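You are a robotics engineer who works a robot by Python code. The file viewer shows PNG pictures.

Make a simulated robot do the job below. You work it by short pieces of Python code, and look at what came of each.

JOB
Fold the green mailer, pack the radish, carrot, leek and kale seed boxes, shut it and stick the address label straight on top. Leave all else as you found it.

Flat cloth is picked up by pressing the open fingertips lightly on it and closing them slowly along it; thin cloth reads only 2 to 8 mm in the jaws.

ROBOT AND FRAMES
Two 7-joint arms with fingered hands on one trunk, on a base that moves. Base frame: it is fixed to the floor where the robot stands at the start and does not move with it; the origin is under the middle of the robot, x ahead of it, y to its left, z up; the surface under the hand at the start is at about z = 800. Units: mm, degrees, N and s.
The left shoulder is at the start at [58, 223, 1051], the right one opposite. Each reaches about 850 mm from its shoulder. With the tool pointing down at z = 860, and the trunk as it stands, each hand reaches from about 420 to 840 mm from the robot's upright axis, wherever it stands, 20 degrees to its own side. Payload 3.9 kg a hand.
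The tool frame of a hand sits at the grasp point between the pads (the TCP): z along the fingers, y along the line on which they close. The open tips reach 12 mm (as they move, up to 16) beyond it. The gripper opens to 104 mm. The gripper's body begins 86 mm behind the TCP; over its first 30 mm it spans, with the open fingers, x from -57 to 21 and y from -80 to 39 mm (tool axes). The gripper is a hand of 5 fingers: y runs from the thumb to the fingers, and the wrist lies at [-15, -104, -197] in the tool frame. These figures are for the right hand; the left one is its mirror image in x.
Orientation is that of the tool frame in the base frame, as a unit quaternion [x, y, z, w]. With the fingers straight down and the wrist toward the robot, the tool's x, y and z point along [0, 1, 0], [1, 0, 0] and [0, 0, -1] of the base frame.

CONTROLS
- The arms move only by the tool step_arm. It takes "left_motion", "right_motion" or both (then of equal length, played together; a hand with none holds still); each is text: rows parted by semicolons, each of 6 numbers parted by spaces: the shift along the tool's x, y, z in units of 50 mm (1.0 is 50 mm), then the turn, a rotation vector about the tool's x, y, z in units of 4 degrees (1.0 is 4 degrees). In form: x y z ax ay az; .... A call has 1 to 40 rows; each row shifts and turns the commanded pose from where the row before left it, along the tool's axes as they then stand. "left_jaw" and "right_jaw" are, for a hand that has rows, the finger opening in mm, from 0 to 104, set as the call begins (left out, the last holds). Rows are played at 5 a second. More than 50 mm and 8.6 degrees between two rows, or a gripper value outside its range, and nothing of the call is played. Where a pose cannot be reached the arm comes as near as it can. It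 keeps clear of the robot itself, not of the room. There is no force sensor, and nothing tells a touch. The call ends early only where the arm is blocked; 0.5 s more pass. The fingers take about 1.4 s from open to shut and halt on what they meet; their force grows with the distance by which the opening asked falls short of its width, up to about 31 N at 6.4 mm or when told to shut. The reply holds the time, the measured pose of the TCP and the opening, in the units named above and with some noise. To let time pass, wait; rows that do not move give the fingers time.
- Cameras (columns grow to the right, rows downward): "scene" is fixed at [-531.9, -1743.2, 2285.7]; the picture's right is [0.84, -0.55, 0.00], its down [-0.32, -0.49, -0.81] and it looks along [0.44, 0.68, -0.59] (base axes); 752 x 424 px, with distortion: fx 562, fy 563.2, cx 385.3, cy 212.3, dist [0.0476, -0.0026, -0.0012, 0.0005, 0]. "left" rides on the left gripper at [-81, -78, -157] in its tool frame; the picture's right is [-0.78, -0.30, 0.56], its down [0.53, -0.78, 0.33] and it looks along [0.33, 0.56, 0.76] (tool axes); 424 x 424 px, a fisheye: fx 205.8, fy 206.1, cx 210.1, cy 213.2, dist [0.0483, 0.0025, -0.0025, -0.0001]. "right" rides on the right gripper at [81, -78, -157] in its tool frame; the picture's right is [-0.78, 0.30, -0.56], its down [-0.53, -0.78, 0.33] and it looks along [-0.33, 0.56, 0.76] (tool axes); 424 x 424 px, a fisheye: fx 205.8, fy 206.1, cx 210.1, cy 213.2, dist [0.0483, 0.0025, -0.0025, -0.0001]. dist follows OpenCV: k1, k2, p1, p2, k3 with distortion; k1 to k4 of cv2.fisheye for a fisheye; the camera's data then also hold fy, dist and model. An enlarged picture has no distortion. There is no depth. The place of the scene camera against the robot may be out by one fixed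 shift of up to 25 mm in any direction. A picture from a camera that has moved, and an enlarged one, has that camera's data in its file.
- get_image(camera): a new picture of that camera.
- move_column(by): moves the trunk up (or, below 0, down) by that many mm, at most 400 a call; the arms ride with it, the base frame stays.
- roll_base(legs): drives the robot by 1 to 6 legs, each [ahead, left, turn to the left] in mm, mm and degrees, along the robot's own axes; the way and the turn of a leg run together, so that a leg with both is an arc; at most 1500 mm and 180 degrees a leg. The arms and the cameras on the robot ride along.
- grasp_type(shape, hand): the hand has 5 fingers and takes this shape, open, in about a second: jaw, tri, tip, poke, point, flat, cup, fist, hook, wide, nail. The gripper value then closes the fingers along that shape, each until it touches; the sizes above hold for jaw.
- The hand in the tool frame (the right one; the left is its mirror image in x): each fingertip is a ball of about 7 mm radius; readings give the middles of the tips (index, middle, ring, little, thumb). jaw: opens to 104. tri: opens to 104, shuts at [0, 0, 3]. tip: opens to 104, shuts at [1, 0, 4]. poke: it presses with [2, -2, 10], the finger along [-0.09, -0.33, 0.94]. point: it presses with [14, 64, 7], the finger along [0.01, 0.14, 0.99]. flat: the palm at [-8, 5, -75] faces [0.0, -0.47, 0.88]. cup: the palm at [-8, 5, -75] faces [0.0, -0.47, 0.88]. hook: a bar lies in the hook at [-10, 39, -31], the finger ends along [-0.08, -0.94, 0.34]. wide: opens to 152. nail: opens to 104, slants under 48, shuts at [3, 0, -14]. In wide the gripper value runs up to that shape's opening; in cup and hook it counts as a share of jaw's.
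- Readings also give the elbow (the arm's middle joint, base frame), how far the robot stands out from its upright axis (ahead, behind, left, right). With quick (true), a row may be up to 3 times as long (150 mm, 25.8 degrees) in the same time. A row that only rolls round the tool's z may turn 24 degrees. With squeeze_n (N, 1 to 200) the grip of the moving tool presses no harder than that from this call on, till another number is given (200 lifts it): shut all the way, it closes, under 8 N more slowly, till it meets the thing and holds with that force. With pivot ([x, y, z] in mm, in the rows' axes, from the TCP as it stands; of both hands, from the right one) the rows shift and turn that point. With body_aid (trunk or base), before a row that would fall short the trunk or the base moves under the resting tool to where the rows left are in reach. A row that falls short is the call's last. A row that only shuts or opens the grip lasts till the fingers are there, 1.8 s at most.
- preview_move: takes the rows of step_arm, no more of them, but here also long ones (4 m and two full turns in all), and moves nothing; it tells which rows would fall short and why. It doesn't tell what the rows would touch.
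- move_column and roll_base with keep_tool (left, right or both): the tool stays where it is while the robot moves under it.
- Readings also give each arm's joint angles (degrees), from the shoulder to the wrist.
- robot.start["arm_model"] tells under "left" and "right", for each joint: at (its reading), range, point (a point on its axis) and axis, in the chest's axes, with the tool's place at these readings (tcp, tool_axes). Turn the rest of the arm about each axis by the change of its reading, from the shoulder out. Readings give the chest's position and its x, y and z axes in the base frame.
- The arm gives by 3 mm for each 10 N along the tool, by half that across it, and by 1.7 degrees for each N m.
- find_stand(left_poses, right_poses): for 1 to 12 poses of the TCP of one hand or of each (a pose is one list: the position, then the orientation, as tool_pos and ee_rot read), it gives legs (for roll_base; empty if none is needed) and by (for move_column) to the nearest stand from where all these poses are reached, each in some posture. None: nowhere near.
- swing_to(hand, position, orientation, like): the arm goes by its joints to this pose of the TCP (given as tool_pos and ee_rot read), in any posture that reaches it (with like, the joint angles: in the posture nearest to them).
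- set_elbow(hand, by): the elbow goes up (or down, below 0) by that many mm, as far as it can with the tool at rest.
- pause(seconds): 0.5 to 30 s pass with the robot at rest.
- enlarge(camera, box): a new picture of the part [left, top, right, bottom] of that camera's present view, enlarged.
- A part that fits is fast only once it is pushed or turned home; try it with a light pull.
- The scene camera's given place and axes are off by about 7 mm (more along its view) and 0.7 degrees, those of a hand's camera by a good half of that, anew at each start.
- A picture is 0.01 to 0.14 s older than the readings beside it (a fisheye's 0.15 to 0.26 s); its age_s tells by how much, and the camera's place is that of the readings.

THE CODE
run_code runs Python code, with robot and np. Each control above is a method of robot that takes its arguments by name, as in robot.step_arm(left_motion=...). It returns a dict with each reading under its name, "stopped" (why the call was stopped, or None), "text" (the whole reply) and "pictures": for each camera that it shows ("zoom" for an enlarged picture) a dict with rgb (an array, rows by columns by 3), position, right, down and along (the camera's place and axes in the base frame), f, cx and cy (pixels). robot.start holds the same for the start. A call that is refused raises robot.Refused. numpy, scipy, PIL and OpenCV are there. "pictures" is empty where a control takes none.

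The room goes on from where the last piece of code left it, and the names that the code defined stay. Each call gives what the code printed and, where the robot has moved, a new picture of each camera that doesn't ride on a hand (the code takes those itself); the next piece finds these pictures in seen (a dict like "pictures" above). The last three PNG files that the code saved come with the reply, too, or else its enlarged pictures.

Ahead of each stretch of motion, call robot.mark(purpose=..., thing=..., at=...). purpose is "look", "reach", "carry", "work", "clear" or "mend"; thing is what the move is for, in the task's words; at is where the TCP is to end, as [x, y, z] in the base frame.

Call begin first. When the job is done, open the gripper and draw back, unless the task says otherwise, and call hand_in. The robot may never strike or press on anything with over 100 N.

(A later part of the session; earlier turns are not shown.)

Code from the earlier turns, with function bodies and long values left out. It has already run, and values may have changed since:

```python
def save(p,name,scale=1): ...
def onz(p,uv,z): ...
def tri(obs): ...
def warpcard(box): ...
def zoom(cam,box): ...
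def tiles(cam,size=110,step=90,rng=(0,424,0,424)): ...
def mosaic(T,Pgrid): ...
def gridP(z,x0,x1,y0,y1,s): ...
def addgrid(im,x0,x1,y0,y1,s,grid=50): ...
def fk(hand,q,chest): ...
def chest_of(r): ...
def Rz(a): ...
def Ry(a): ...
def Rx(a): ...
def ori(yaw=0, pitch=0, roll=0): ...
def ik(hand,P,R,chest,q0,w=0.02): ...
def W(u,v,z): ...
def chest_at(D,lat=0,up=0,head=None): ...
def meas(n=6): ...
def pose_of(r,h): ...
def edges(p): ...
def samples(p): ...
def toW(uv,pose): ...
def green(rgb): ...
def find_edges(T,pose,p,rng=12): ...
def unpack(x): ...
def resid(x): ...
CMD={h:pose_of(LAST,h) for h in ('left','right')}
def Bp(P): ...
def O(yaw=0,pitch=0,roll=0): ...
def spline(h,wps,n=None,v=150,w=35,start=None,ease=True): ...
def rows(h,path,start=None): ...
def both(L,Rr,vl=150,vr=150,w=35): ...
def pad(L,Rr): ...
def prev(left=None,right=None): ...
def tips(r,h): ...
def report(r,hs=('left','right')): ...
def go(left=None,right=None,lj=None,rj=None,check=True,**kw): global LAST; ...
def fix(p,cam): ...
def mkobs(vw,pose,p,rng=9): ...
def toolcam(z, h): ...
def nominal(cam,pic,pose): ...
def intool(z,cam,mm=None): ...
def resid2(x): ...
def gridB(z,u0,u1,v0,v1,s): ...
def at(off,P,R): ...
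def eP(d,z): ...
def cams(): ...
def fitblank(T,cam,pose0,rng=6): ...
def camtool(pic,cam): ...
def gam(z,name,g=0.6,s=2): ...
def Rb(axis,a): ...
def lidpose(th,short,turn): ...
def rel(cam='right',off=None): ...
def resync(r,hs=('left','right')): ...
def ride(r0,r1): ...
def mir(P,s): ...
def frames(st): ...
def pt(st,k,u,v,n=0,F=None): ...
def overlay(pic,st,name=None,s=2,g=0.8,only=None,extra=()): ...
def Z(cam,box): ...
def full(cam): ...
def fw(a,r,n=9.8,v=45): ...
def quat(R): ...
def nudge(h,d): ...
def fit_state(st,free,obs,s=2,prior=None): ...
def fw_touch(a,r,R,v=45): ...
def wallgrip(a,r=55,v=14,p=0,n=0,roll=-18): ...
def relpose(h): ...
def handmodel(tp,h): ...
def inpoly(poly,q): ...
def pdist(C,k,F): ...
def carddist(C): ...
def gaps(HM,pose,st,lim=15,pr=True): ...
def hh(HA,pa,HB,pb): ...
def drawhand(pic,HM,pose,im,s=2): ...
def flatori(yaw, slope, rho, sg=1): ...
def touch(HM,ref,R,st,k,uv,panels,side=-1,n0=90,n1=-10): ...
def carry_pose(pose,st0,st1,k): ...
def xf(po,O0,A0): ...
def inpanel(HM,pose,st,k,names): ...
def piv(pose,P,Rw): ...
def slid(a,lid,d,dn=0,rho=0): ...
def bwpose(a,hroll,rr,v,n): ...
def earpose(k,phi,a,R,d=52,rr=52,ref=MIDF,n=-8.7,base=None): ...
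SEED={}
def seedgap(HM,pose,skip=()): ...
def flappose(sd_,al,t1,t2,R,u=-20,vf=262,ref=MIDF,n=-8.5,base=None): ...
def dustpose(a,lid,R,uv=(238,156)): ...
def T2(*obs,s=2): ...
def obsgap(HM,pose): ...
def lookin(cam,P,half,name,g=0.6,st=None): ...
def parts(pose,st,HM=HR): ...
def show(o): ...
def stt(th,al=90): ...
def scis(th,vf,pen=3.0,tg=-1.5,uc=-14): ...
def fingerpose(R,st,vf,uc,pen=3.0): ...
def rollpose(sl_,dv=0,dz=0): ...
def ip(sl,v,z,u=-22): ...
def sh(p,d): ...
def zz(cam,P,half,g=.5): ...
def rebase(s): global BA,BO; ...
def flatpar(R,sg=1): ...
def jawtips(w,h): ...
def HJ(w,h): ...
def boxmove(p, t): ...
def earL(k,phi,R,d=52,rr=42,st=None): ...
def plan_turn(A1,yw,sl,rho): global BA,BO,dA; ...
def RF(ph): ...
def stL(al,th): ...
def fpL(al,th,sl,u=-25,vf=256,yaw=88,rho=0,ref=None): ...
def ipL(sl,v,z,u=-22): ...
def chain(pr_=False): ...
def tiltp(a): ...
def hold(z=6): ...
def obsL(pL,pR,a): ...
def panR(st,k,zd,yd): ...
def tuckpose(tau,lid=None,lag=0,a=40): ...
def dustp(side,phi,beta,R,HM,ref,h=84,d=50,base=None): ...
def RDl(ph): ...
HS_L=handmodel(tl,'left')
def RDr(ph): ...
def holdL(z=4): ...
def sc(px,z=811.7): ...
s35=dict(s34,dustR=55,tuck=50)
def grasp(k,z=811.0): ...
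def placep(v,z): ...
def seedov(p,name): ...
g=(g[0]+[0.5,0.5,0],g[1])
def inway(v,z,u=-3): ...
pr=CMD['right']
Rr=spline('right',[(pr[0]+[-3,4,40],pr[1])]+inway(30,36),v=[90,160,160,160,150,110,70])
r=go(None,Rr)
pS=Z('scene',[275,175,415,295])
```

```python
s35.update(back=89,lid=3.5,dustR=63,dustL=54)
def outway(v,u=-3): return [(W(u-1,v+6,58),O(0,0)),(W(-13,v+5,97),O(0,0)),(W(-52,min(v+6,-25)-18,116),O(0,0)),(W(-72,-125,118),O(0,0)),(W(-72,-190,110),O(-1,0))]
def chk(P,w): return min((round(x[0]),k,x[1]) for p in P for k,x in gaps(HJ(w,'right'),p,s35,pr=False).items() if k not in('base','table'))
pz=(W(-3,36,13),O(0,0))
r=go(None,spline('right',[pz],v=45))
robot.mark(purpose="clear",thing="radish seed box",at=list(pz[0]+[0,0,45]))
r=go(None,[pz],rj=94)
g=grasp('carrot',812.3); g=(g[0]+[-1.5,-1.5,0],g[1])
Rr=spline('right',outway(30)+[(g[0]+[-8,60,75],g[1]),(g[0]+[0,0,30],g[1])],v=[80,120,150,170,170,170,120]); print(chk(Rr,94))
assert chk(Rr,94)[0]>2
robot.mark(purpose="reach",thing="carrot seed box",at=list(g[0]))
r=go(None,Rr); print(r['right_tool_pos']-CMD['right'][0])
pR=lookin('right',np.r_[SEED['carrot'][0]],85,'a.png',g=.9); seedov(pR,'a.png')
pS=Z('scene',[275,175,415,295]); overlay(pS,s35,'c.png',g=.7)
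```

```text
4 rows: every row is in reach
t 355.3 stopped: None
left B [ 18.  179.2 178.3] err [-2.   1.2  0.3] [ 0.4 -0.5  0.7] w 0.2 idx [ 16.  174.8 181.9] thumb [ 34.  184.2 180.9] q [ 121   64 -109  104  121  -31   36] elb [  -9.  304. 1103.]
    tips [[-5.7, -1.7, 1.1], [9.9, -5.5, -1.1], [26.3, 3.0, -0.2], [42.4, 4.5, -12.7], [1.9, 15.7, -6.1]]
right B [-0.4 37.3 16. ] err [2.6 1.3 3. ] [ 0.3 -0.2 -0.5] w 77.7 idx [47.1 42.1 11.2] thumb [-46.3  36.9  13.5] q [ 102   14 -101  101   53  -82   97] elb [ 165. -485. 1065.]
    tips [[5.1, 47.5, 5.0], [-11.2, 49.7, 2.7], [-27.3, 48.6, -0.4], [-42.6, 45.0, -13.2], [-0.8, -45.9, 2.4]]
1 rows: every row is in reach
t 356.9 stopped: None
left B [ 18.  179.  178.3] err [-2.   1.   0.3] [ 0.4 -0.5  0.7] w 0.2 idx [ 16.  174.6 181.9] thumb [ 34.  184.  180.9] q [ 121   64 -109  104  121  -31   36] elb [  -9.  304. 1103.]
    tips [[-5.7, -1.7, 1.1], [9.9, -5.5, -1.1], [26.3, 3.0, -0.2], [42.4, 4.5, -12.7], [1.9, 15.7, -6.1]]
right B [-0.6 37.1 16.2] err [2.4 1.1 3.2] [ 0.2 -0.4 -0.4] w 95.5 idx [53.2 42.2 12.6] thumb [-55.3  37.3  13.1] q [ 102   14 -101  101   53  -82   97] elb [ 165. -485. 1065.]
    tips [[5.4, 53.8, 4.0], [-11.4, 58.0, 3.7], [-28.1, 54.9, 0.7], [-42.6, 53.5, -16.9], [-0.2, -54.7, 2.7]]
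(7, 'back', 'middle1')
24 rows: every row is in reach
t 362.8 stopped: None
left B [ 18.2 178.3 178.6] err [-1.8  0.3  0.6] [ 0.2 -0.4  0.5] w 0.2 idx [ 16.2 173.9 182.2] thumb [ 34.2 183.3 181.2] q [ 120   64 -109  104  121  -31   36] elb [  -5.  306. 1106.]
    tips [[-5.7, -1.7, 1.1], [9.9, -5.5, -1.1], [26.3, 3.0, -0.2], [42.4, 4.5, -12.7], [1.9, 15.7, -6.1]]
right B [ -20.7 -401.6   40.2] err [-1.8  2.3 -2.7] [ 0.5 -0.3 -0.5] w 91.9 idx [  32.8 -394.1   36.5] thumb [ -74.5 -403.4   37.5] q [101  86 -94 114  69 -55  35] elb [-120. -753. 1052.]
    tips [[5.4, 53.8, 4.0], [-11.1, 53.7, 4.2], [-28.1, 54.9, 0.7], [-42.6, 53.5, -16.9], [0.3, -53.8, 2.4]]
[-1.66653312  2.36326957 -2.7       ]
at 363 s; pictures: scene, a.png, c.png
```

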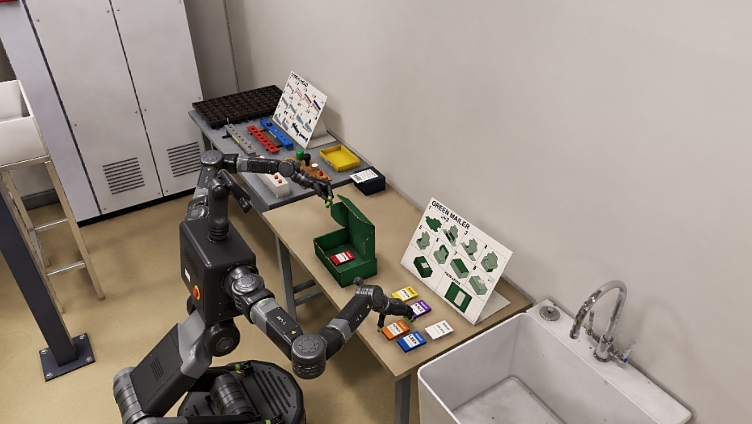

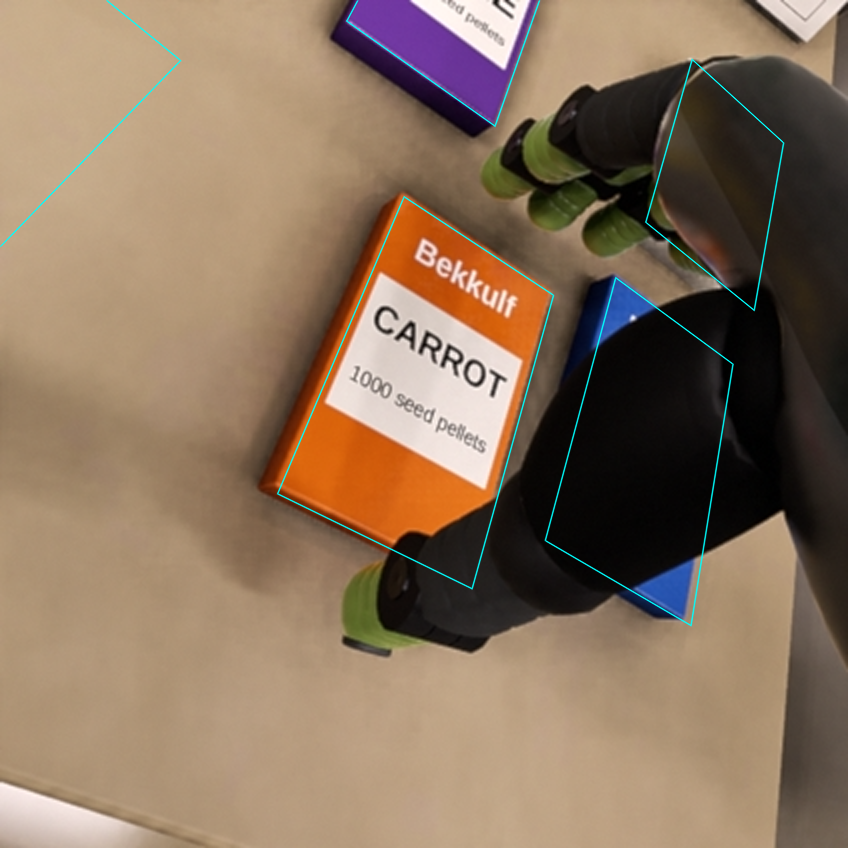

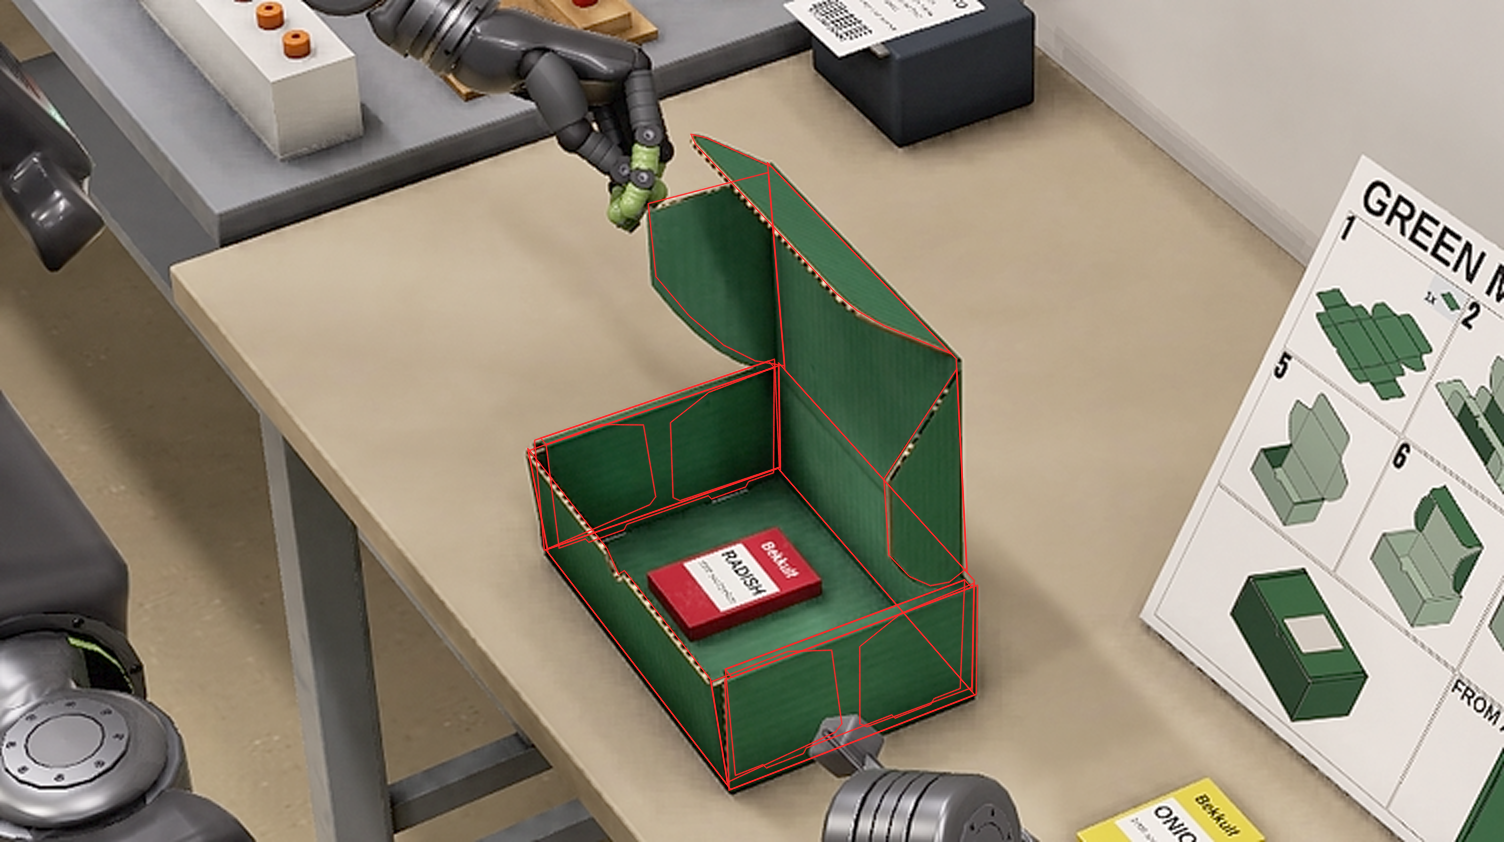

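```python
g=grasp('carrot',813.5); g=(g[0]+[0.5,-2,0],g[1])
r=go(None,spline('right',[g],v=50),rj=99); print(r['right_tool_pos'])
r=go(None,[g],rj=0,squeeze_n=12); print([t.round(1) for t in tips(r,'right')])
assert 74<r['right_grip_width']<86
def inway(v,z,u=-4): return [(W(-72,-190,108),O(-1,0)),(W(-72,-125,117),O(0,0)),(W(-54,min(v+6,-25)-18,115),O(0,0)),(W(-15,v+5,92),O(0,0)),(W(u-1,v+6,58),O(0,0)),(W(u,v+6,z),O(0,0))]
pr=CMD['right']
Rr=spline('right',[(pr[0]+[-4,10,45],pr[1])]+inway(-33,13.5),v=[90,170,170,160,150,110,55]); print(chk(Rr,83)); assert chk(Rr,83)[0]>4
robot.mark(purpose="carry",thing="carrot seed box",at=list(Rr[-1][0]))
r=go(None,Rr)
pR=lookin('right',W(0,0,20),105,'a.png',g=.6)
```

```text
4 rows: every row is in reach
t 364.1 stopped: None
left B [ 17.9 178.5 178.8] err [-2.1  0.5  0.8] [ 0.2 -0.4  0.5] w 0.2 idx [ 15.9 174.1 182.4] thumb [ 34.  183.5 181.4] q [ 120   64 -109  104  121  -31   36] elb [  -5.  306. 1106.]
    tips [[-5.7, -1.7, 1.1], [9.9, -5.5, -1.1], [26.3, 3.0, -0.2], [42.4, 4.5, -12.7], [1.9, 15.7, -6.1]]
right B [ -18.3 -401.9   12.9] err [-1.4  2.4 -1.2] [ 0.4 -0.4 -0.5] w 94.7 idx [  38.6 -393.6   10.2] thumb [ -75.6 -404.4   10.8] q [ 98  86 -96 114  65 -51  38] elb [-116. -753. 1050.]
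    tips [[6.1, 57.2, 3.1], [-10.8, 55.9, 4.2], [-27.9, 56.7, 0.1], [-43.1, 56.1, -18.2], [-0.3, -57.3, 1.7]]
[268.0, -614.2, 812.3]
1 rows: every row is in reach
t 365.1 stopped: None
left B [ 18.2 178.3 178.6] err [-1.8  0.3  0.6] [ 0.2 -0.4  0.5] w 0.2 idx [ 16.2 173.9 182.2] thumb [ 34.2 183.3 181.2] q [ 120   64 -109  104  121  -31   36] elb [  -5.  306. 1106.]
    tips [[-5.7, -1.7, 1.1], [9.9, -5.5, -1.1], [26.3, 3.0, -0.2], [42.4, 4.5, -12.7], [1.9, 15.7, -6.1]]
right B [ -17.8 -401.7   12.9] err [-0.9  2.6 -1.2] [ 0.4 -0.4 -0.5] w 83.2 idx [  31.1 -393.9    9.7] thumb [ -68.9 -403.1    9. ] q [ 98  86 -96 114  65 -51  38] elb [-113. -752. 1046.]
    tips [[5.9, 49.2, 3.6], [-10.5, 46.4, 4.2], [-27.0, 47.8, -0.4], [-43.3, 53.3, -16.8], [0.5, -51.1, 3.5]]
[array([ 317.8, -608.5,  809.1]), array([ 314.8, -624.9,  808.4]), array([ 316.1, -641.4,  812.8]), array([ 321.3, -657.9,  829.2]), array([ 217.4, -613. ,  808.4])]
(9, 'back', 'middle1')
25 rows: every row is in reach
t 370.9 stopped: None
left B [ 18.5 180.2 178.7] err [-1.5  2.2  0.7] [ 0.2 -0.3  0.5] w 0.2 idx [ 16.5 175.8 182.3] thumb [ 34.5 185.1 181.3] q [ 121   64 -109  104  121  -31   36] elb [  -9.  303. 1102.]
    tips [[-5.7, -1.7, 1.1], [9.9, -5.5, -1.1], [26.3, 3.0, -0.2], [42.4, 4.5, -12.7], [1.9, 15.7, -6.1]]
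right B [ -2.2 -25.2  14.9] err [1.8 1.8 1.4] [ 0.3 -0.3 -0.3] w 79.1 idx [ 44.4 -19.7  11.3] thumb [-49.1 -24.2  11.6] q [ 103   24 -101  110   52  -80   95] elb [ 149. -545. 1066.]
    tips [[5.8, 46.6, 3.9], [-10.5, 46.4, 4.2], [-28.5, 46.4, 0.2], [-43.1, 43.1, -11.2], [0.8, -46.9, 3.0]]
at 371 s; pictures: scene, a.png
```

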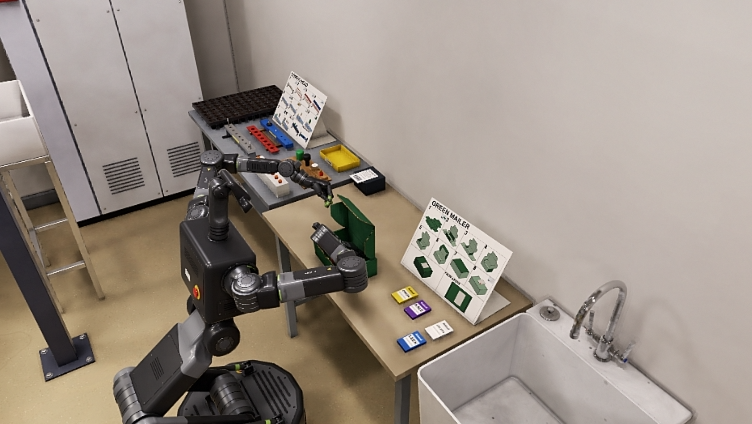

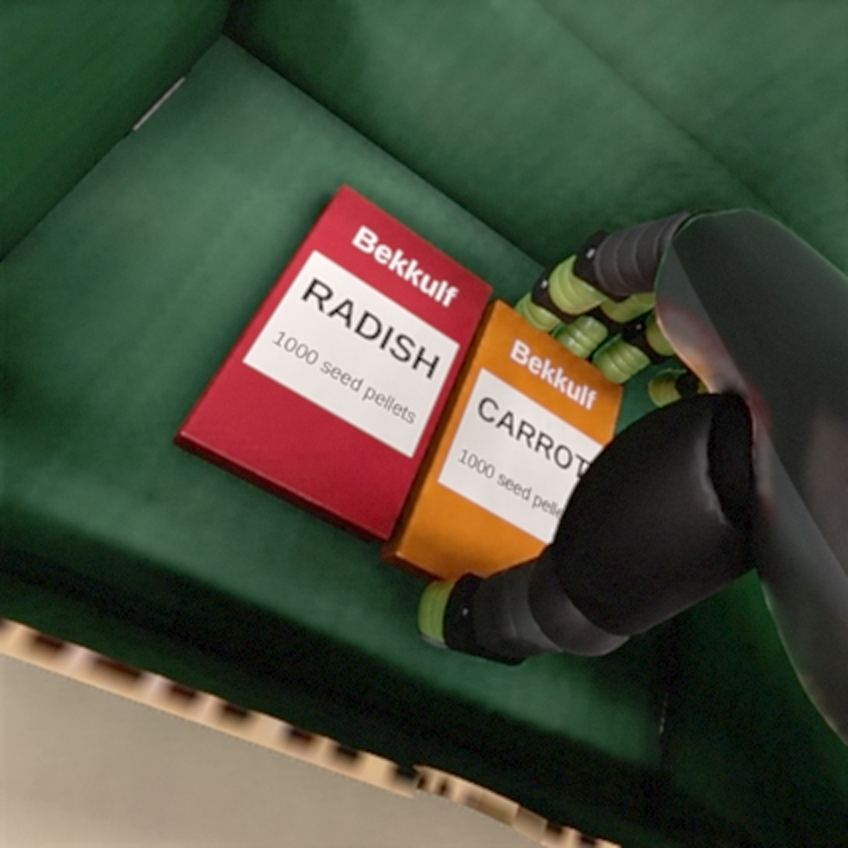

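```python
robot.mark(purpose="clear",thing="carrot seed box",at=list(CMD['right'][0]+[0,0,45]))
r=go(None,[CMD['right']],rj=95)
g=grasp('leek',813); g=(g[0]+[1,-2,0],g[1])
Rr=spline('right',outway(-33,-4)+[(g[0]+[-12,80,75],g[1]),(g[0]+[0,0,26],g[1])],v=[80,120,150,170,180,180,120]); print(chk(Rr,95))
assert chk(Rr,95)[0]>2
robot.mark(purpose="reach",thing="leek seed box",at=list(g[0]))
r=go(None,Rr); print(r['right_tool_pos']-CMD['right'][0],[t.round(1) for t in tips(r,'right')])
pR=lookin('right',np.r_[SEED['leek'][0]]+[20,0,0],85,'a.png',g=.9); seedov(pR,'a.png')
```

```text
1 rows: every row is in reach
t 372.5 stopped: None
left B [ 18.3 180.1 178.9] err [-1.7  2.1  0.9] [ 0.1 -0.4  0.6] w 0.2 idx [ 16.3 175.6 182.5] thumb [ 34.3 185.  181.5] q [ 121   64 -109  104  121  -31   36] elb [  -9.  303. 1102.]
    tips [[-5.7, -1.7, 1.1], [9.9, -5.5, -1.1], [26.3, 3.0, -0.2], [42.4, 4.5, -12.7], [1.9, 15.7, -6.1]]
right B [ -2.4 -25.5  15. ] err [1.6 1.5 1.5] [ 0.4 -0.4 -0.4] w 94.4 idx [ 51.6 -20.   11.5] thumb [-57.  -25.7  12.9] q [ 103   24 -101  110   52  -80   95] elb [ 149. -545. 1066.]
    tips [[5.9, 53.9, 3.9], [-10.9, 57.2, 4.0], [-27.3, 54.3, -0.1], [-41.7, 50.7, -16.3], [-0.5, -54.6, 1.7]]
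(6, 'front', 'thumb2')
25 rows: every row is in reach
t 378.5 stopped: None
left B [ 18.8 177.8 178.6] err [-1.2 -0.2  0.6] [ 0.3 -0.4  0.6] w 0.2 idx [ 16.8 173.4 182.2] thumb [ 34.8 182.7 181.2] q [ 120   64 -109  104  121  -31   36] elb [ -11.  303. 1105.]
    tips [[-5.7, -1.7, 1.1], [9.9, -5.5, -1.1], [26.3, 3.0, -0.2], [42.4, 4.5, -12.7], [1.9, 15.7, -6.1]]
right B [   2.4 -477.1   37.3] err [-2.6  0.8 -2.3] [ 0.5 -0.3 -0.6] w 92.5 idx [  56.3 -471.1   33.7] thumb [ -52.2 -477.7   35.3] q [100  87 -94 100  77 -51  21] elb [-122. -755. 1049.]
    tips [[5.9, 53.9, 3.9], [-11.4, 55.5, 4.8], [-27.3, 54.3, -0.1], [-41.3, 52.9, -17.1], [-0.5, -54.6, 1.7]]
[-2.54359928  0.94776618 -2.3       ] [array([ 339.3, -686.8,  833.1]), array([ 340.2, -704.2,  832.1]), array([ 338.2, -720. ,  836.9]), array([ 336.1, -734.1,  853.7]), array([ 230.6, -688.3,  834.7])]
at 379 s; pictures: scene, a.png
```

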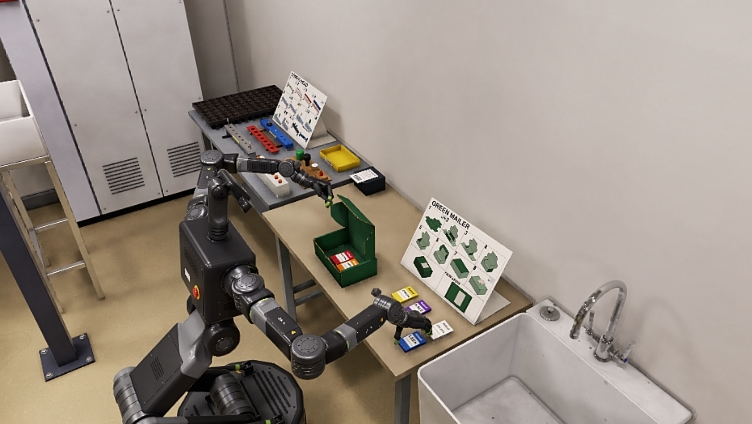

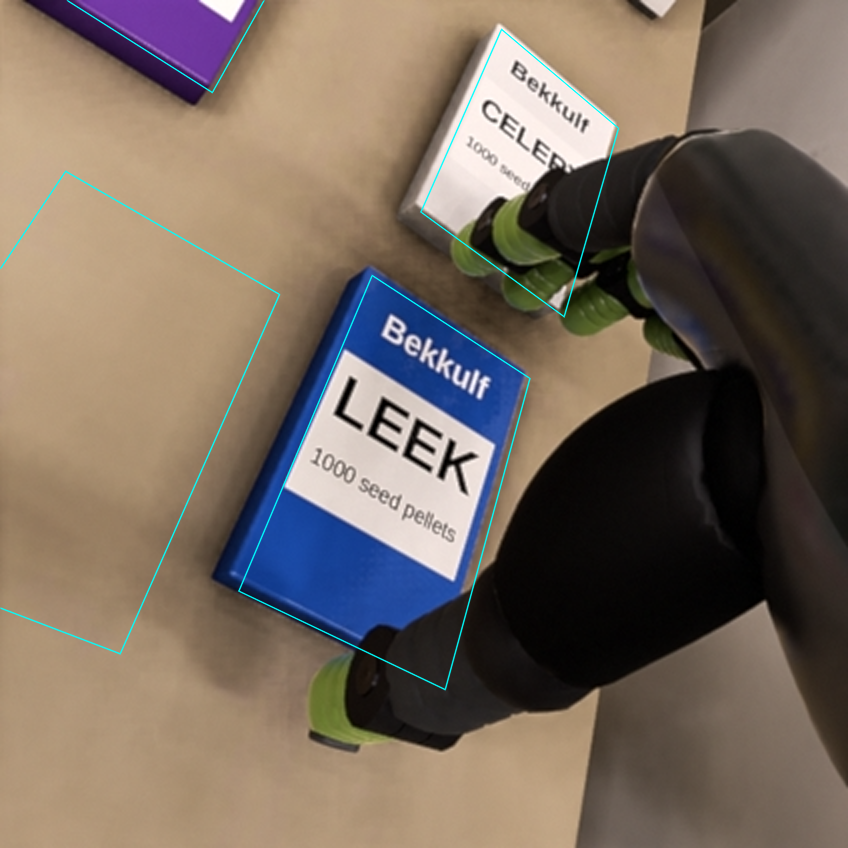

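```python
g=(g[0]+[1.5,2,0],g[1])
r=go(None,spline('right',[g],v=45)); print(r['right_tool_pos'],[t.round(1) for t in tips(r,'right')])
r=go(None,[g],rj=0,squeeze_n=12); zg=r['right_tool_pos'][2]; print([t.round(1) for t in tips(r,'right')])
assert 74<r['right_grip_width']<88
pr=CMD['right']; zp=zg-799.4+2.7+11.8-1.0
Rr=spline('right',[(pr[0]+[-5,6,42],pr[1])]+inway(29,zp),v=[80,180,170,160,150,110,50]); print(chk(Rr,83),zp); assert chk(Rr,83)[0]>4
robot.mark(purpose="carry",thing="leek seed box",at=list(Rr[-1][0]))
r=go(None,Rr)
pR=lookin('right',W(0,10,20),105,'a.png',g=.6)
```

```text
4 rows: every row is in reach
t 379.7 stopped: None
left B [ 18.7 178.  178.8] err [-1.3 -0.   0.8] [ 0.2 -0.5  0.6] w 0.2 idx [ 16.7 173.6 182.4] thumb [ 34.7 182.9 181.4] q [ 120   64 -109  104  121  -31   36] elb [ -11.  303. 1105.]
    tips [[-5.7, -1.7, 1.1], [9.9, -5.5, -1.1], [26.3, 3.0, -0.2], [42.4, 4.5, -12.7], [1.9, 15.7, -6.1]]
right B [   5.1 -476.6   11.6] err [-1.3 -0.7 -2. ] [ 0.4 -0.6 -0.7] w 92.0 idx [  59.  -470.6    8.3] thumb [ -49.5 -477.1    9.4] q [ 97  86 -95 100  75 -47  23] elb [-114. -752. 1050.]
    tips [[5.9, 53.9, 3.9], [-11.0, 54.2, 3.5], [-27.3, 54.3, -0.1], [-41.3, 52.9, -17.1], [-0.5, -54.6, 1.7]]
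[287.9, -689.9, 811.0] [array([ 342.1, -686.5,  807.7]), array([ 341.6, -703.4,  807.9]), array([ 340.9, -719.7,  811.4]), array([ 338.6, -733.7,  828.3]), array([ 233.4, -687.8,  808.8])]
1 rows: every row is in reach
t 380.7 stopped: None
left B [ 18.9 178.  178.5] err [-1.1 -0.   0.5] [ 0.3 -0.4  0.6] w 0.2 idx [ 16.9 173.6 182.1] thumb [ 34.9 182.9 181.1] q [ 120   64 -109  104  121  -31   36] elb [  -8.  304. 1104.]
    tips [[-5.7, -1.7, 1.1], [9.9, -5.5, -1.1], [26.3, 3.0, -0.2], [42.4, 4.5, -12.7], [1.9, 15.7, -6.1]]
right B [   5.5 -476.5   11.3] err [-0.9 -0.6 -2.3] [ 0.4 -0.6 -0.6] w 84.0 idx [  54.7 -470.8    7.3] thumb [ -45.3 -476.7    7.9] q [ 97  86 -95 100  75 -46  23] elb [-114. -752. 1050.]
    tips [[5.6, 49.2, 4.5], [-10.9, 47.2, 3.1], [-28.1, 47.9, -0.3], [-42.1, 36.5, -10.7], [-0.2, -50.8, 2.9]]
[array([ 337.7, -686.4,  806.7]), array([ 335. , -702.8,  808. ]), array([ 334.9, -720. ,  811.3]), array([ 322.8, -733.6,  821.4]), array([ 237.6, -687.7,  807.3])]
(9, 'back', 'middle1') 24.800000000000068
28 rows: every row is in reach
t 387.2 stopped: None
left B [ 17.2 179.2 178.5] err [-2.8  1.2  0.5] [ 0.2 -0.3  0.7] w 0.2 idx [ 15.2 174.8 182.1] thumb [ 33.2 184.2 181.1] q [ 120   64 -109  104  121  -31   36] elb [  -8.  304. 1103.]
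    tips [[-5.7, -1.7, 1.1], [9.9, -5.5, -1.1], [26.3, 3.0, -0.2], [42.4, 4.5, -12.7], [1.9, 15.7, -6.1]]
right B [-2.1 36.8 27. ] err [1.9 1.8 2.2] [ 0.2 -0.4 -0.3] w 83.0 idx [44.1 42.6 22.9] thumb [-50.1  38.2  22.9] q [100  14 -96 102  52 -86  94] elb [ 163. -488. 1054.]
    tips [[6.0, 46.2, 4.4], [-10.7, 45.7, 4.0], [-28.1, 47.2, -0.2], [-43.5, 42.8, -12.7], [1.1, -48.0, 3.8]]
at 387 s; pictures: scene, a.png
```

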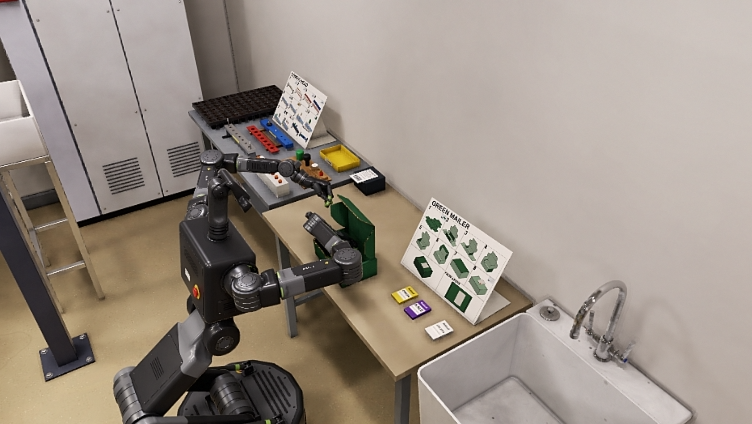

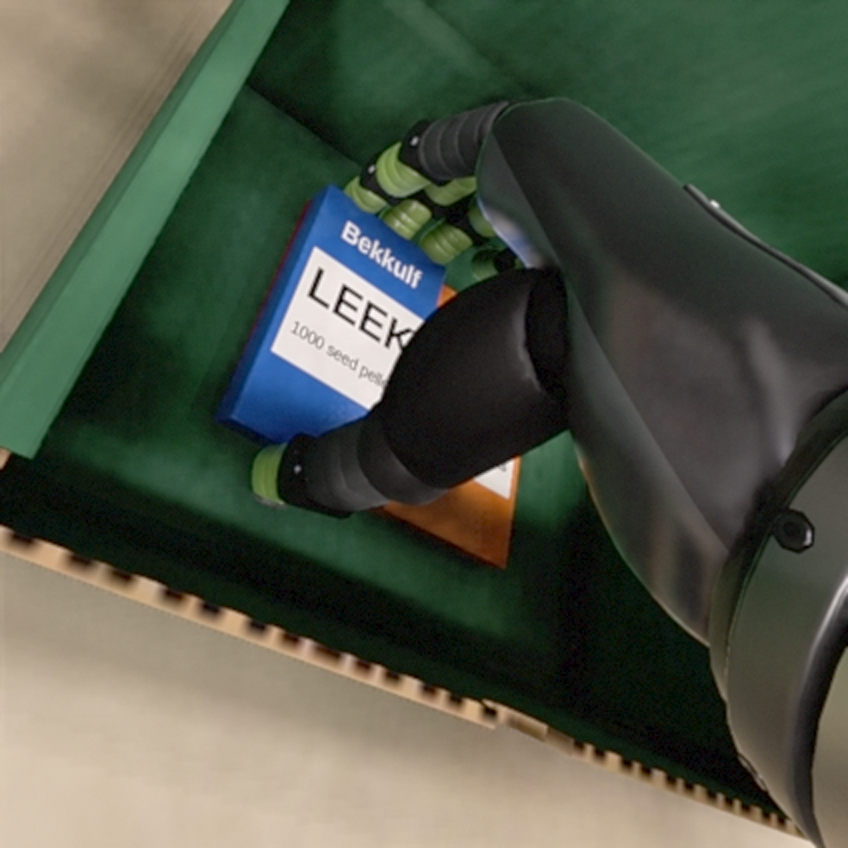

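```python
gk=grasp('kale',813)
wps=outway(29,-4)+[(W(-30,-290,100),ori(-1.5)),(gk[0]+[-3,6,60],gk[1]),(gk[0]+[0,0,28],gk[1])]
P=spline('right',wps,v=[70,110,150,200,200,200,160,90],w=35)
print(len(P),chk(P,95))
HM=HJ(95,'right')
print(min(gaps(HM,p,s35,pr=False)['card'][0] for p in P), min(seedgap(HM,p,skip=('radish','carrot','leek')) for p in P))
print(min(hh(HM,p,HS_L,CMD['left']) for p in P))
prev(None,P)
pz=full('right'); save(pz,'a.png',2)
lookin('scene',W(0,0,40),60,'b.png',g=0.8)
```

```text
25 (7, 'front', 'thumb2')
64.25511837414388 (18, 'kale', 'middle3')
(88, 'cam', 'index3')
25 rows: every row is in reach
at 387 s; pictures: scene, a.png, b.png
```

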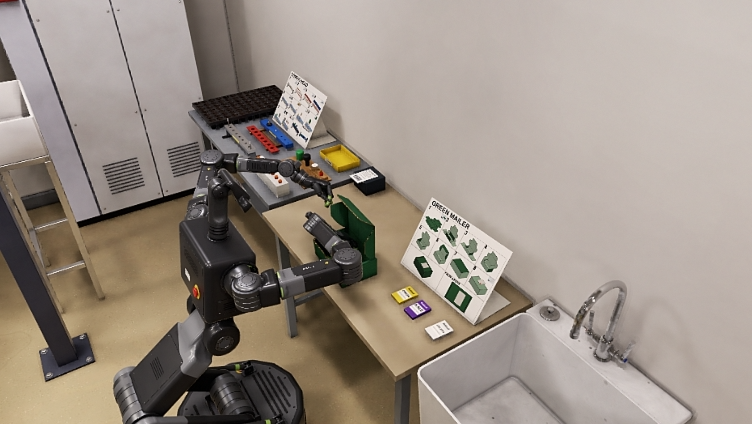

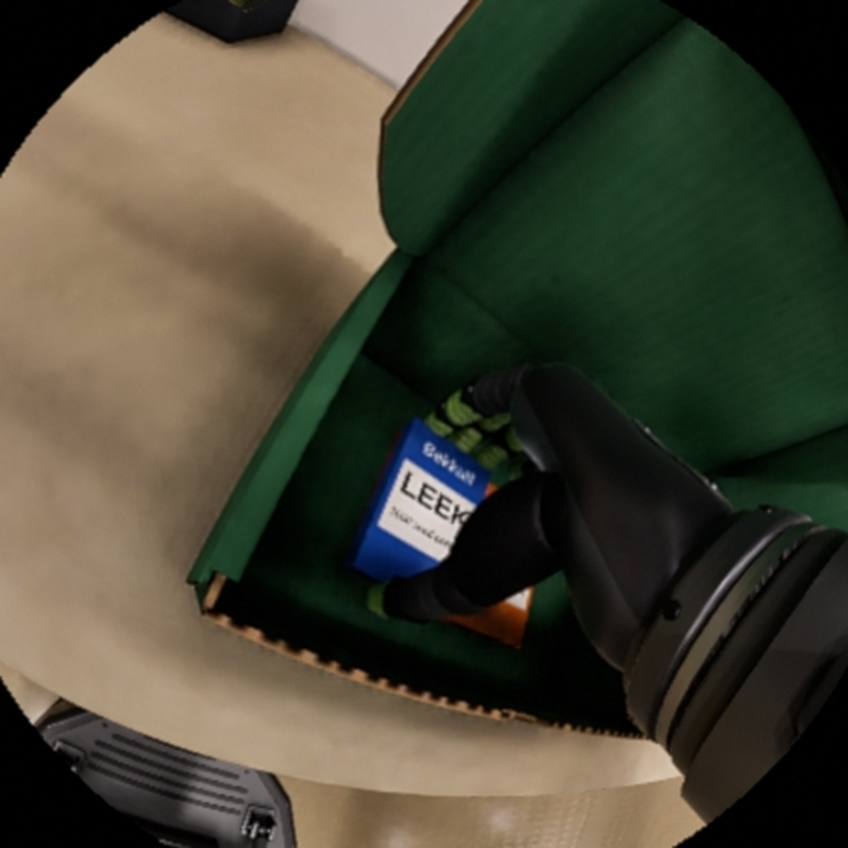

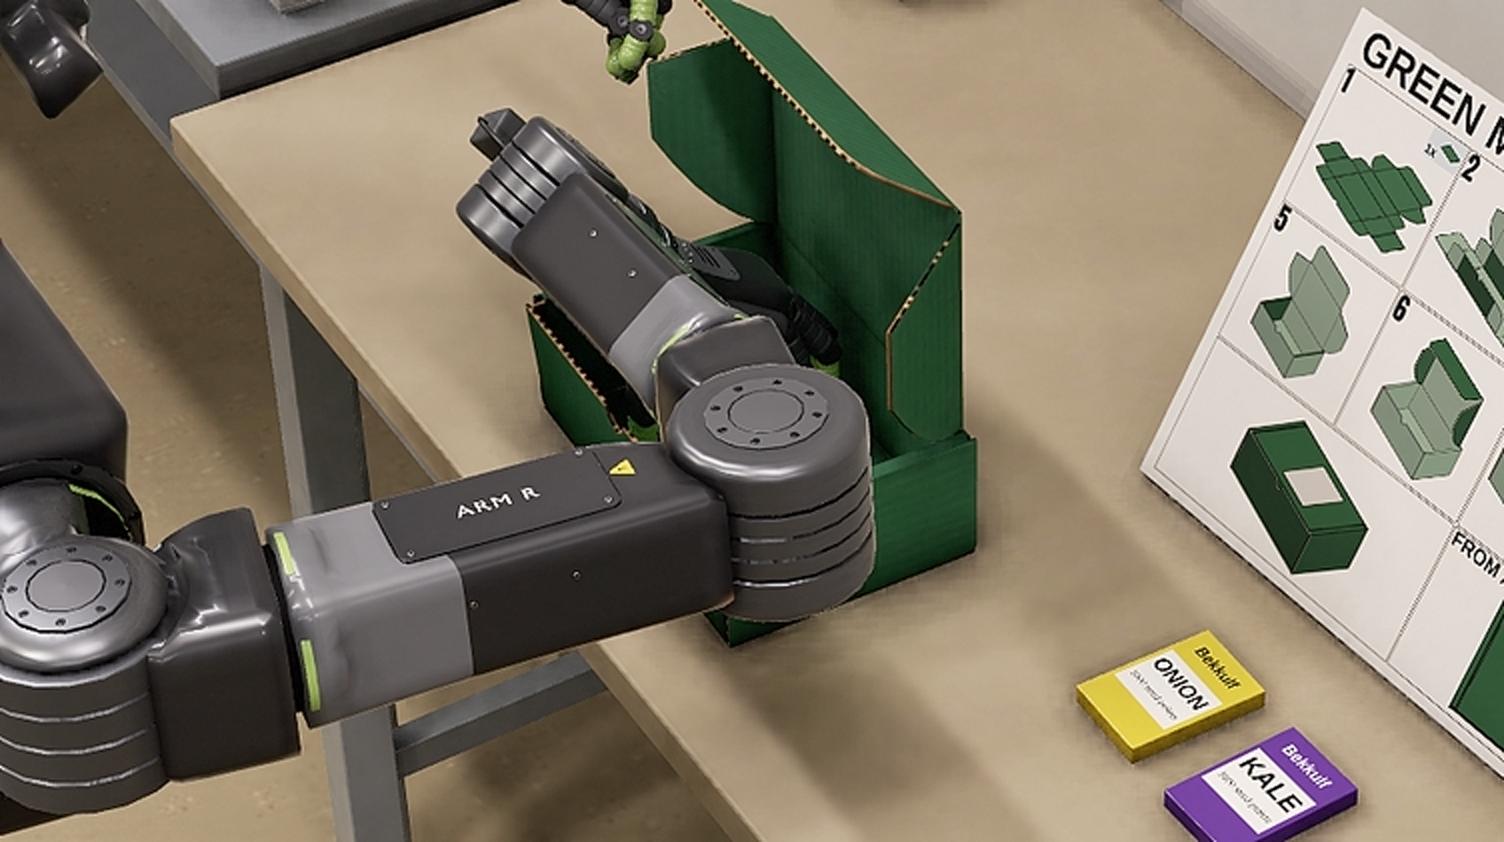

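```python
robot.mark(purpose='clear',thing='leek seed box',at=CMD['right'][0].round().tolist())
r=go(None,[CMD['right']],rj=95)
robot.mark(purpose='reach',thing='kale seed box',at=P[-1][0].round().tolist())
r=go(None,P)
pk=full('right'); seedov(pk,'a.png')
print(pose_of(r,'right')[0]-CMD['right'][0])
pz=lookin('scene',W(0,0,40),60,'b.png',g=0.8)
```

```text
1 rows: every row is in reach
t 388.8 stopped: None
left B [ 17.3 179.1 178.6] err [-2.7  1.1  0.6] [ 0.2 -0.5  0.6] w 0.2 idx [ 15.3 174.7 182.2] thumb [ 33.3 184.  181.2] q [ 120   64 -109  104  121  -31   36] elb [  -8.  304. 1103.]
    tips [[-5.7, -1.7, 1.1], [9.9, -5.5, -1.1], [26.3, 3.0, -0.2], [42.4, 4.5, -12.7], [1.9, 15.7, -6.1]]
right B [-2.6 35.7 26.1] err [1.4 0.7 1.3] [ 0.2 -0.2 -0.2] w 96.5 idx [51.3 41.5 22.4] thumb [-57.1  36.3  22.6] q [100  14 -96 102  52 -86  94] elb [ 163. -490. 1052.]
    tips [[6.0, 53.8, 3.9], [-11.0, 54.9, 3.8], [-28.3, 54.9, 0.2], [-42.4, 52.0, -16.5], [0.4, -54.5, 3.4]]
25 rows: every row is in reach
t 395.0 stopped: None
left B [ 19.  178.2 178.3] err [-1.   0.2  0.3] [ 0.2 -0.2  0.6] w 0.2 idx [ 17.  173.8 181.9] thumb [ 35.  183.1 180.8] q [ 120   64 -109  104  121  -31   36] elb [  -8.  304. 1103.]
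    tips [[-5.7, -1.7, 1.1], [9.9, -5.5, -1.1], [26.3, 3.0, -0.2], [42.4, 4.5, -12.7], [1.9, 15.7, -6.1]]
right B [ 104.3 -357.7   41.5] err [-1.   1.3 -0.1] [ 0.7 -0.3 -0.6] w 96.8 idx [ 157.8 -349.    38. ] thumb [  48.7 -360.8   37.5] q [ 97  63 -89  90  70 -55  33] elb [   4. -711. 1046.]
    tips [[6.0, 53.8, 3.9], [-11.0, 54.9, 3.8], [-28.3, 54.9, 0.2], [-42.9, 52.7, -17.2], [-0.4, -55.7, 3.7]]
[-0.98016099  1.31826966 -0.1       ]
at 395 s; pictures: scene, a.png, b.png
```

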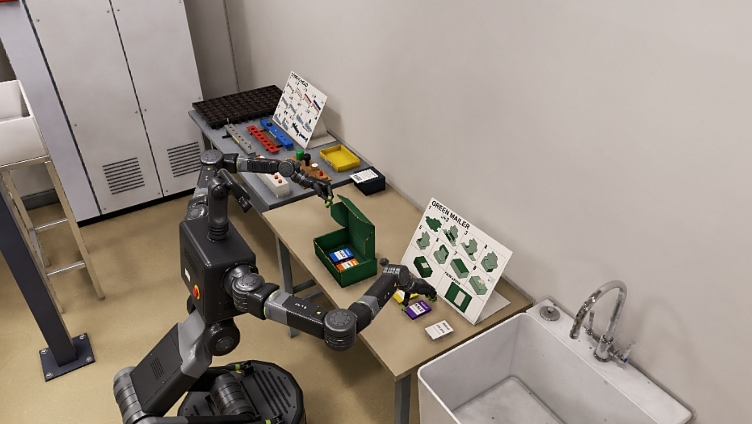

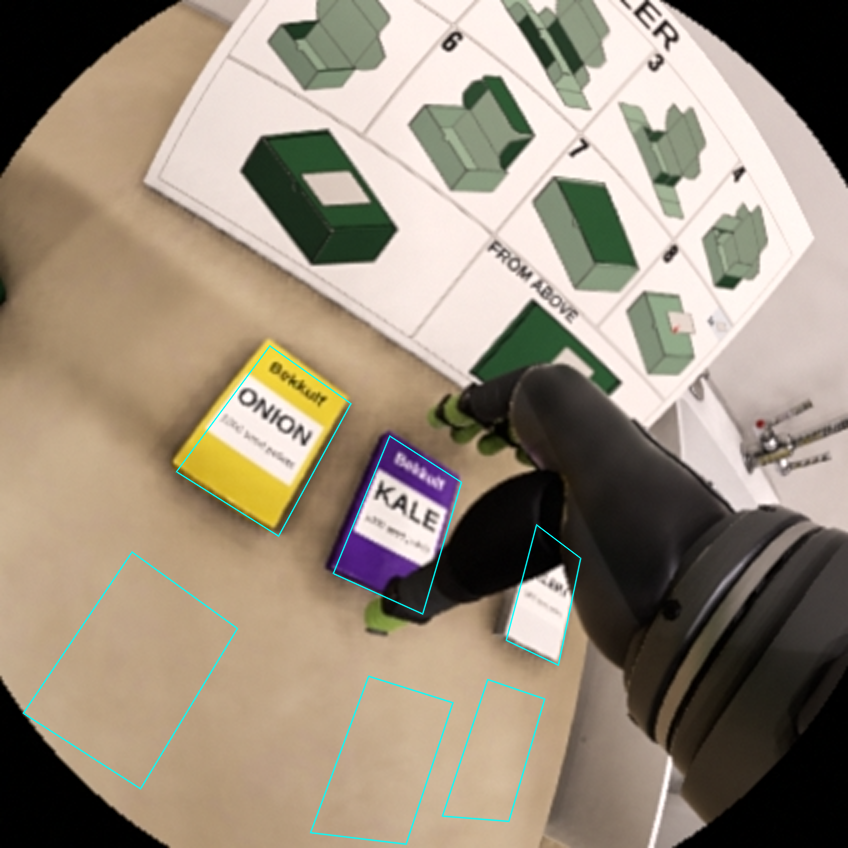

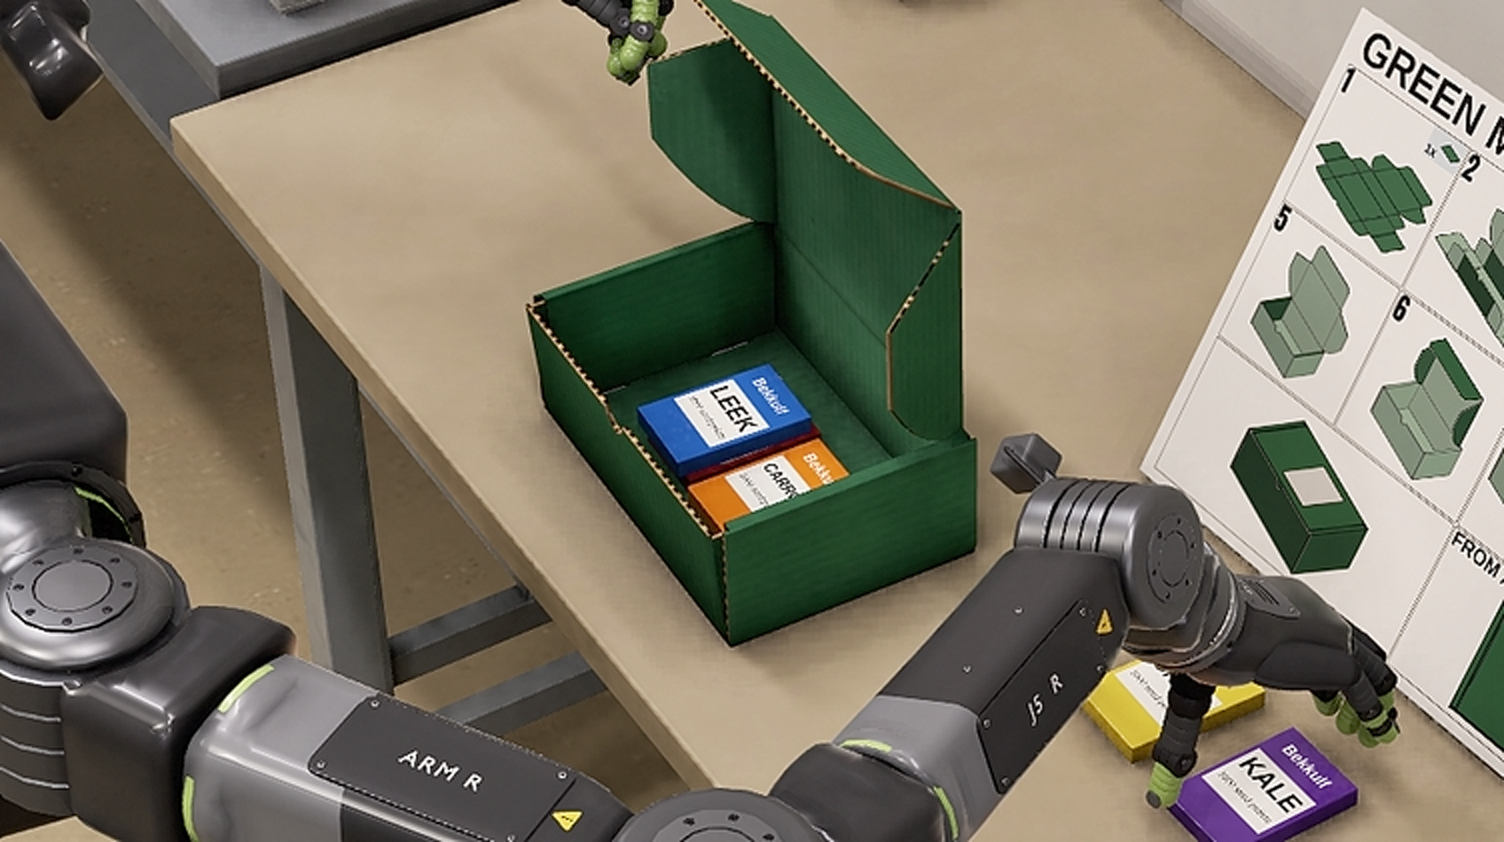

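```python
g1=(gk[0]+[0.3,-1,-1.5],gk[1])
robot.mark(purpose='reach',thing='kale seed box',at=g1[0].round().tolist())
r=go(None,spline('right',[g1],v=60))
print(pose_of(r,'right')[0])
if abs(pose_of(r,'right')[0][2]-811.3)<2:
    r=go(None,[g1],rj=0,squeeze_n=12)
pk=full('right'); seedov(pk,'a.png')
print(pose_of(r,'right')[0])
```

```text
3 rows: every row is in reach
t 396.1 stopped: None
left B [ 18.8 178.3 178.5] err [-1.2  0.3  0.5] [ 0.3 -0.4  0.6] w 0.2 idx [ 16.8 173.9 182.1] thumb [ 34.8 183.2 181.1] q [ 120   64 -109  104  121  -31   36] elb [  -8.  304. 1103.]
    tips [[-5.7, -1.7, 1.1], [9.9, -5.5, -1.1], [26.3, 3.0, -0.2], [42.4, 4.5, -12.7], [1.9, 15.7, -6.1]]
right B [ 106.9 -358.8   12.7] err [1.2 1.2 0.6] [ 0.4 -0.6 -0.7] w 96.7 idx [ 160.4 -350.2    9.4] thumb [  51.3 -361.8    8.4] q [ 95  63 -92  89  68 -51  35] elb [   9. -712. 1042.]
    tips [[6.0, 53.8, 3.9], [-10.6, 53.7, 4.1], [-28.3, 54.9, 0.2], [-42.9, 52.7, -17.2], [-0.4, -55.7, 3.7]]
[ 395.1 -577.   812.1]
1 rows: every row is in reach
t 396.8 stopped: None
left B [ 18.9 178.3 178.2] err [-1.1  0.3  0.2] [ 0.3 -0.3  0.5] w 0.2 idx [ 16.9 173.9 181.8] thumb [ 34.9 183.2 180.8] q [ 120   64 -109  104  121  -31   36] elb [  -8.  304. 1103.]
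    tips [[-5.7, -1.7, 1.1], [9.9, -5.5, -1.1], [26.3, 3.0, -0.2], [42.4, 4.5, -12.7], [1.9, 15.7, -6.1]]
right B [ 106.9 -358.5   12.5] err [1.2 1.5 0.4] [ 0.4 -0.4 -0.6] w 83.6 idx [ 154.8 -349.9    8.9] thumb [  55.2 -361.3    9.2] q [ 95  63 -92  89  68 -51  34] elb [   9. -712. 1042.]
    tips [[6.2, 48.3, 4.0], [-10.7, 46.6, 2.8], [-27.9, 46.5, 0.2], [-40.7, 35.8, -10.4], [-0.3, -51.8, 2.9]]
[ 395.1 -576.7  811.9]
at 397 s; pictures: scene, a.png
```

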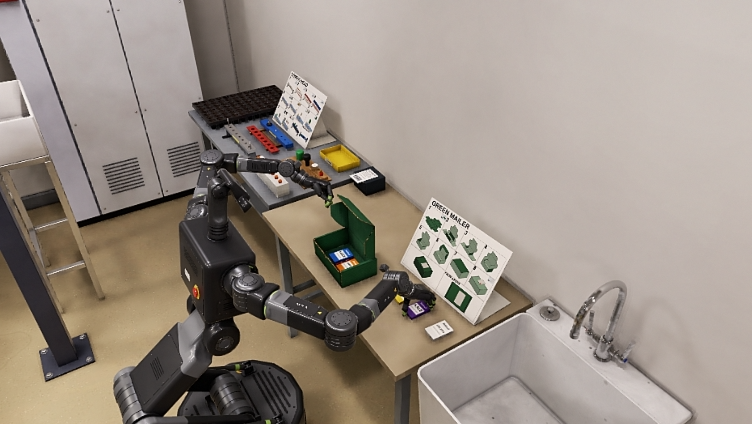

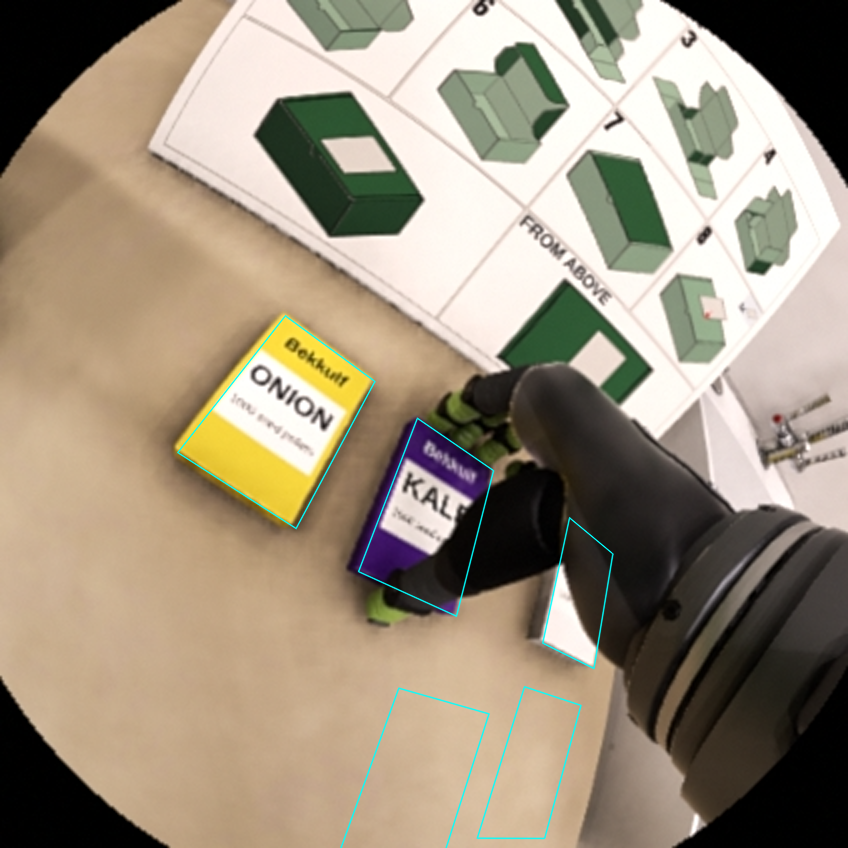

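```python
wps=[(g1[0]+[-2,2,30],g1[1]),(g1[0]+[-35,45,75],ori(-0.5))]+inway(-33,24.8,u=-2)
P=spline('right',wps,v=[70,150,200,200,170,130,90,55],w=35)
print(len(P),chk(P,84), min(gaps(HJ(84,'right'),p,s35,pr=False)['card'][0] for p in P))
# carried box corners vs the mailer
cs=np.array([[x-8,y,z] for x in(-28,0,28) for y in(-43,0,43) for z in(0,12)])
print(min((round(x[0]),k) for p in P[:-2] for k,x in gaps((cs,np.zeros(len(cs)),['s']*len(cs)),p,s35,pr=False).items() if k not in('table',)))
robot.mark(purpose='carry',thing='kale seed box',at=P[-1][0].round().tolist())
if chk(P,84)[0]>=4: r=go(None,P)
pk=full('right'); save(pk,'a.png',2)
```

```text
25 (7, 'back', 'middle1') 54.35161162964773
(13, 'base')
25 rows: every row is in reach
t 402.1 stopped: None
left B [ 18.2 180.4 177.6] err [-1.8  2.4 -0.4] [ 0.2 -0.5  0.6] w 0.2 idx [ 16.2 176.  181.2] thumb [ 34.2 185.4 180.2] q [ 120   64 -109  104  121  -31   36] elb [  -8.  304. 1103.]
    tips [[-5.7, -1.7, 1.1], [9.9, -5.5, -1.1], [26.3, 3.0, -0.2], [42.4, 4.5, -12.7], [1.9, 15.7, -6.1]]
right B [  0.1 -24.5  26.5] err [2.1 2.5 1.7] [ 0.4 -0.3 -0.5] w 79.3 idx [ 40.9 -18.7  23. ] thumb [-53.3 -23.3  23.7] q [100  25 -96 109  51 -84  92] elb [ 146. -547. 1053.]
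    tips [[6.2, 40.8, 3.7], [-11.3, 41.4, 3.6], [-27.9, 43.0, 0.7], [-43.1, 42.8, -12.7], [0.7, -53.4, 2.6]]
at 402 s; pictures: scene, a.png
```

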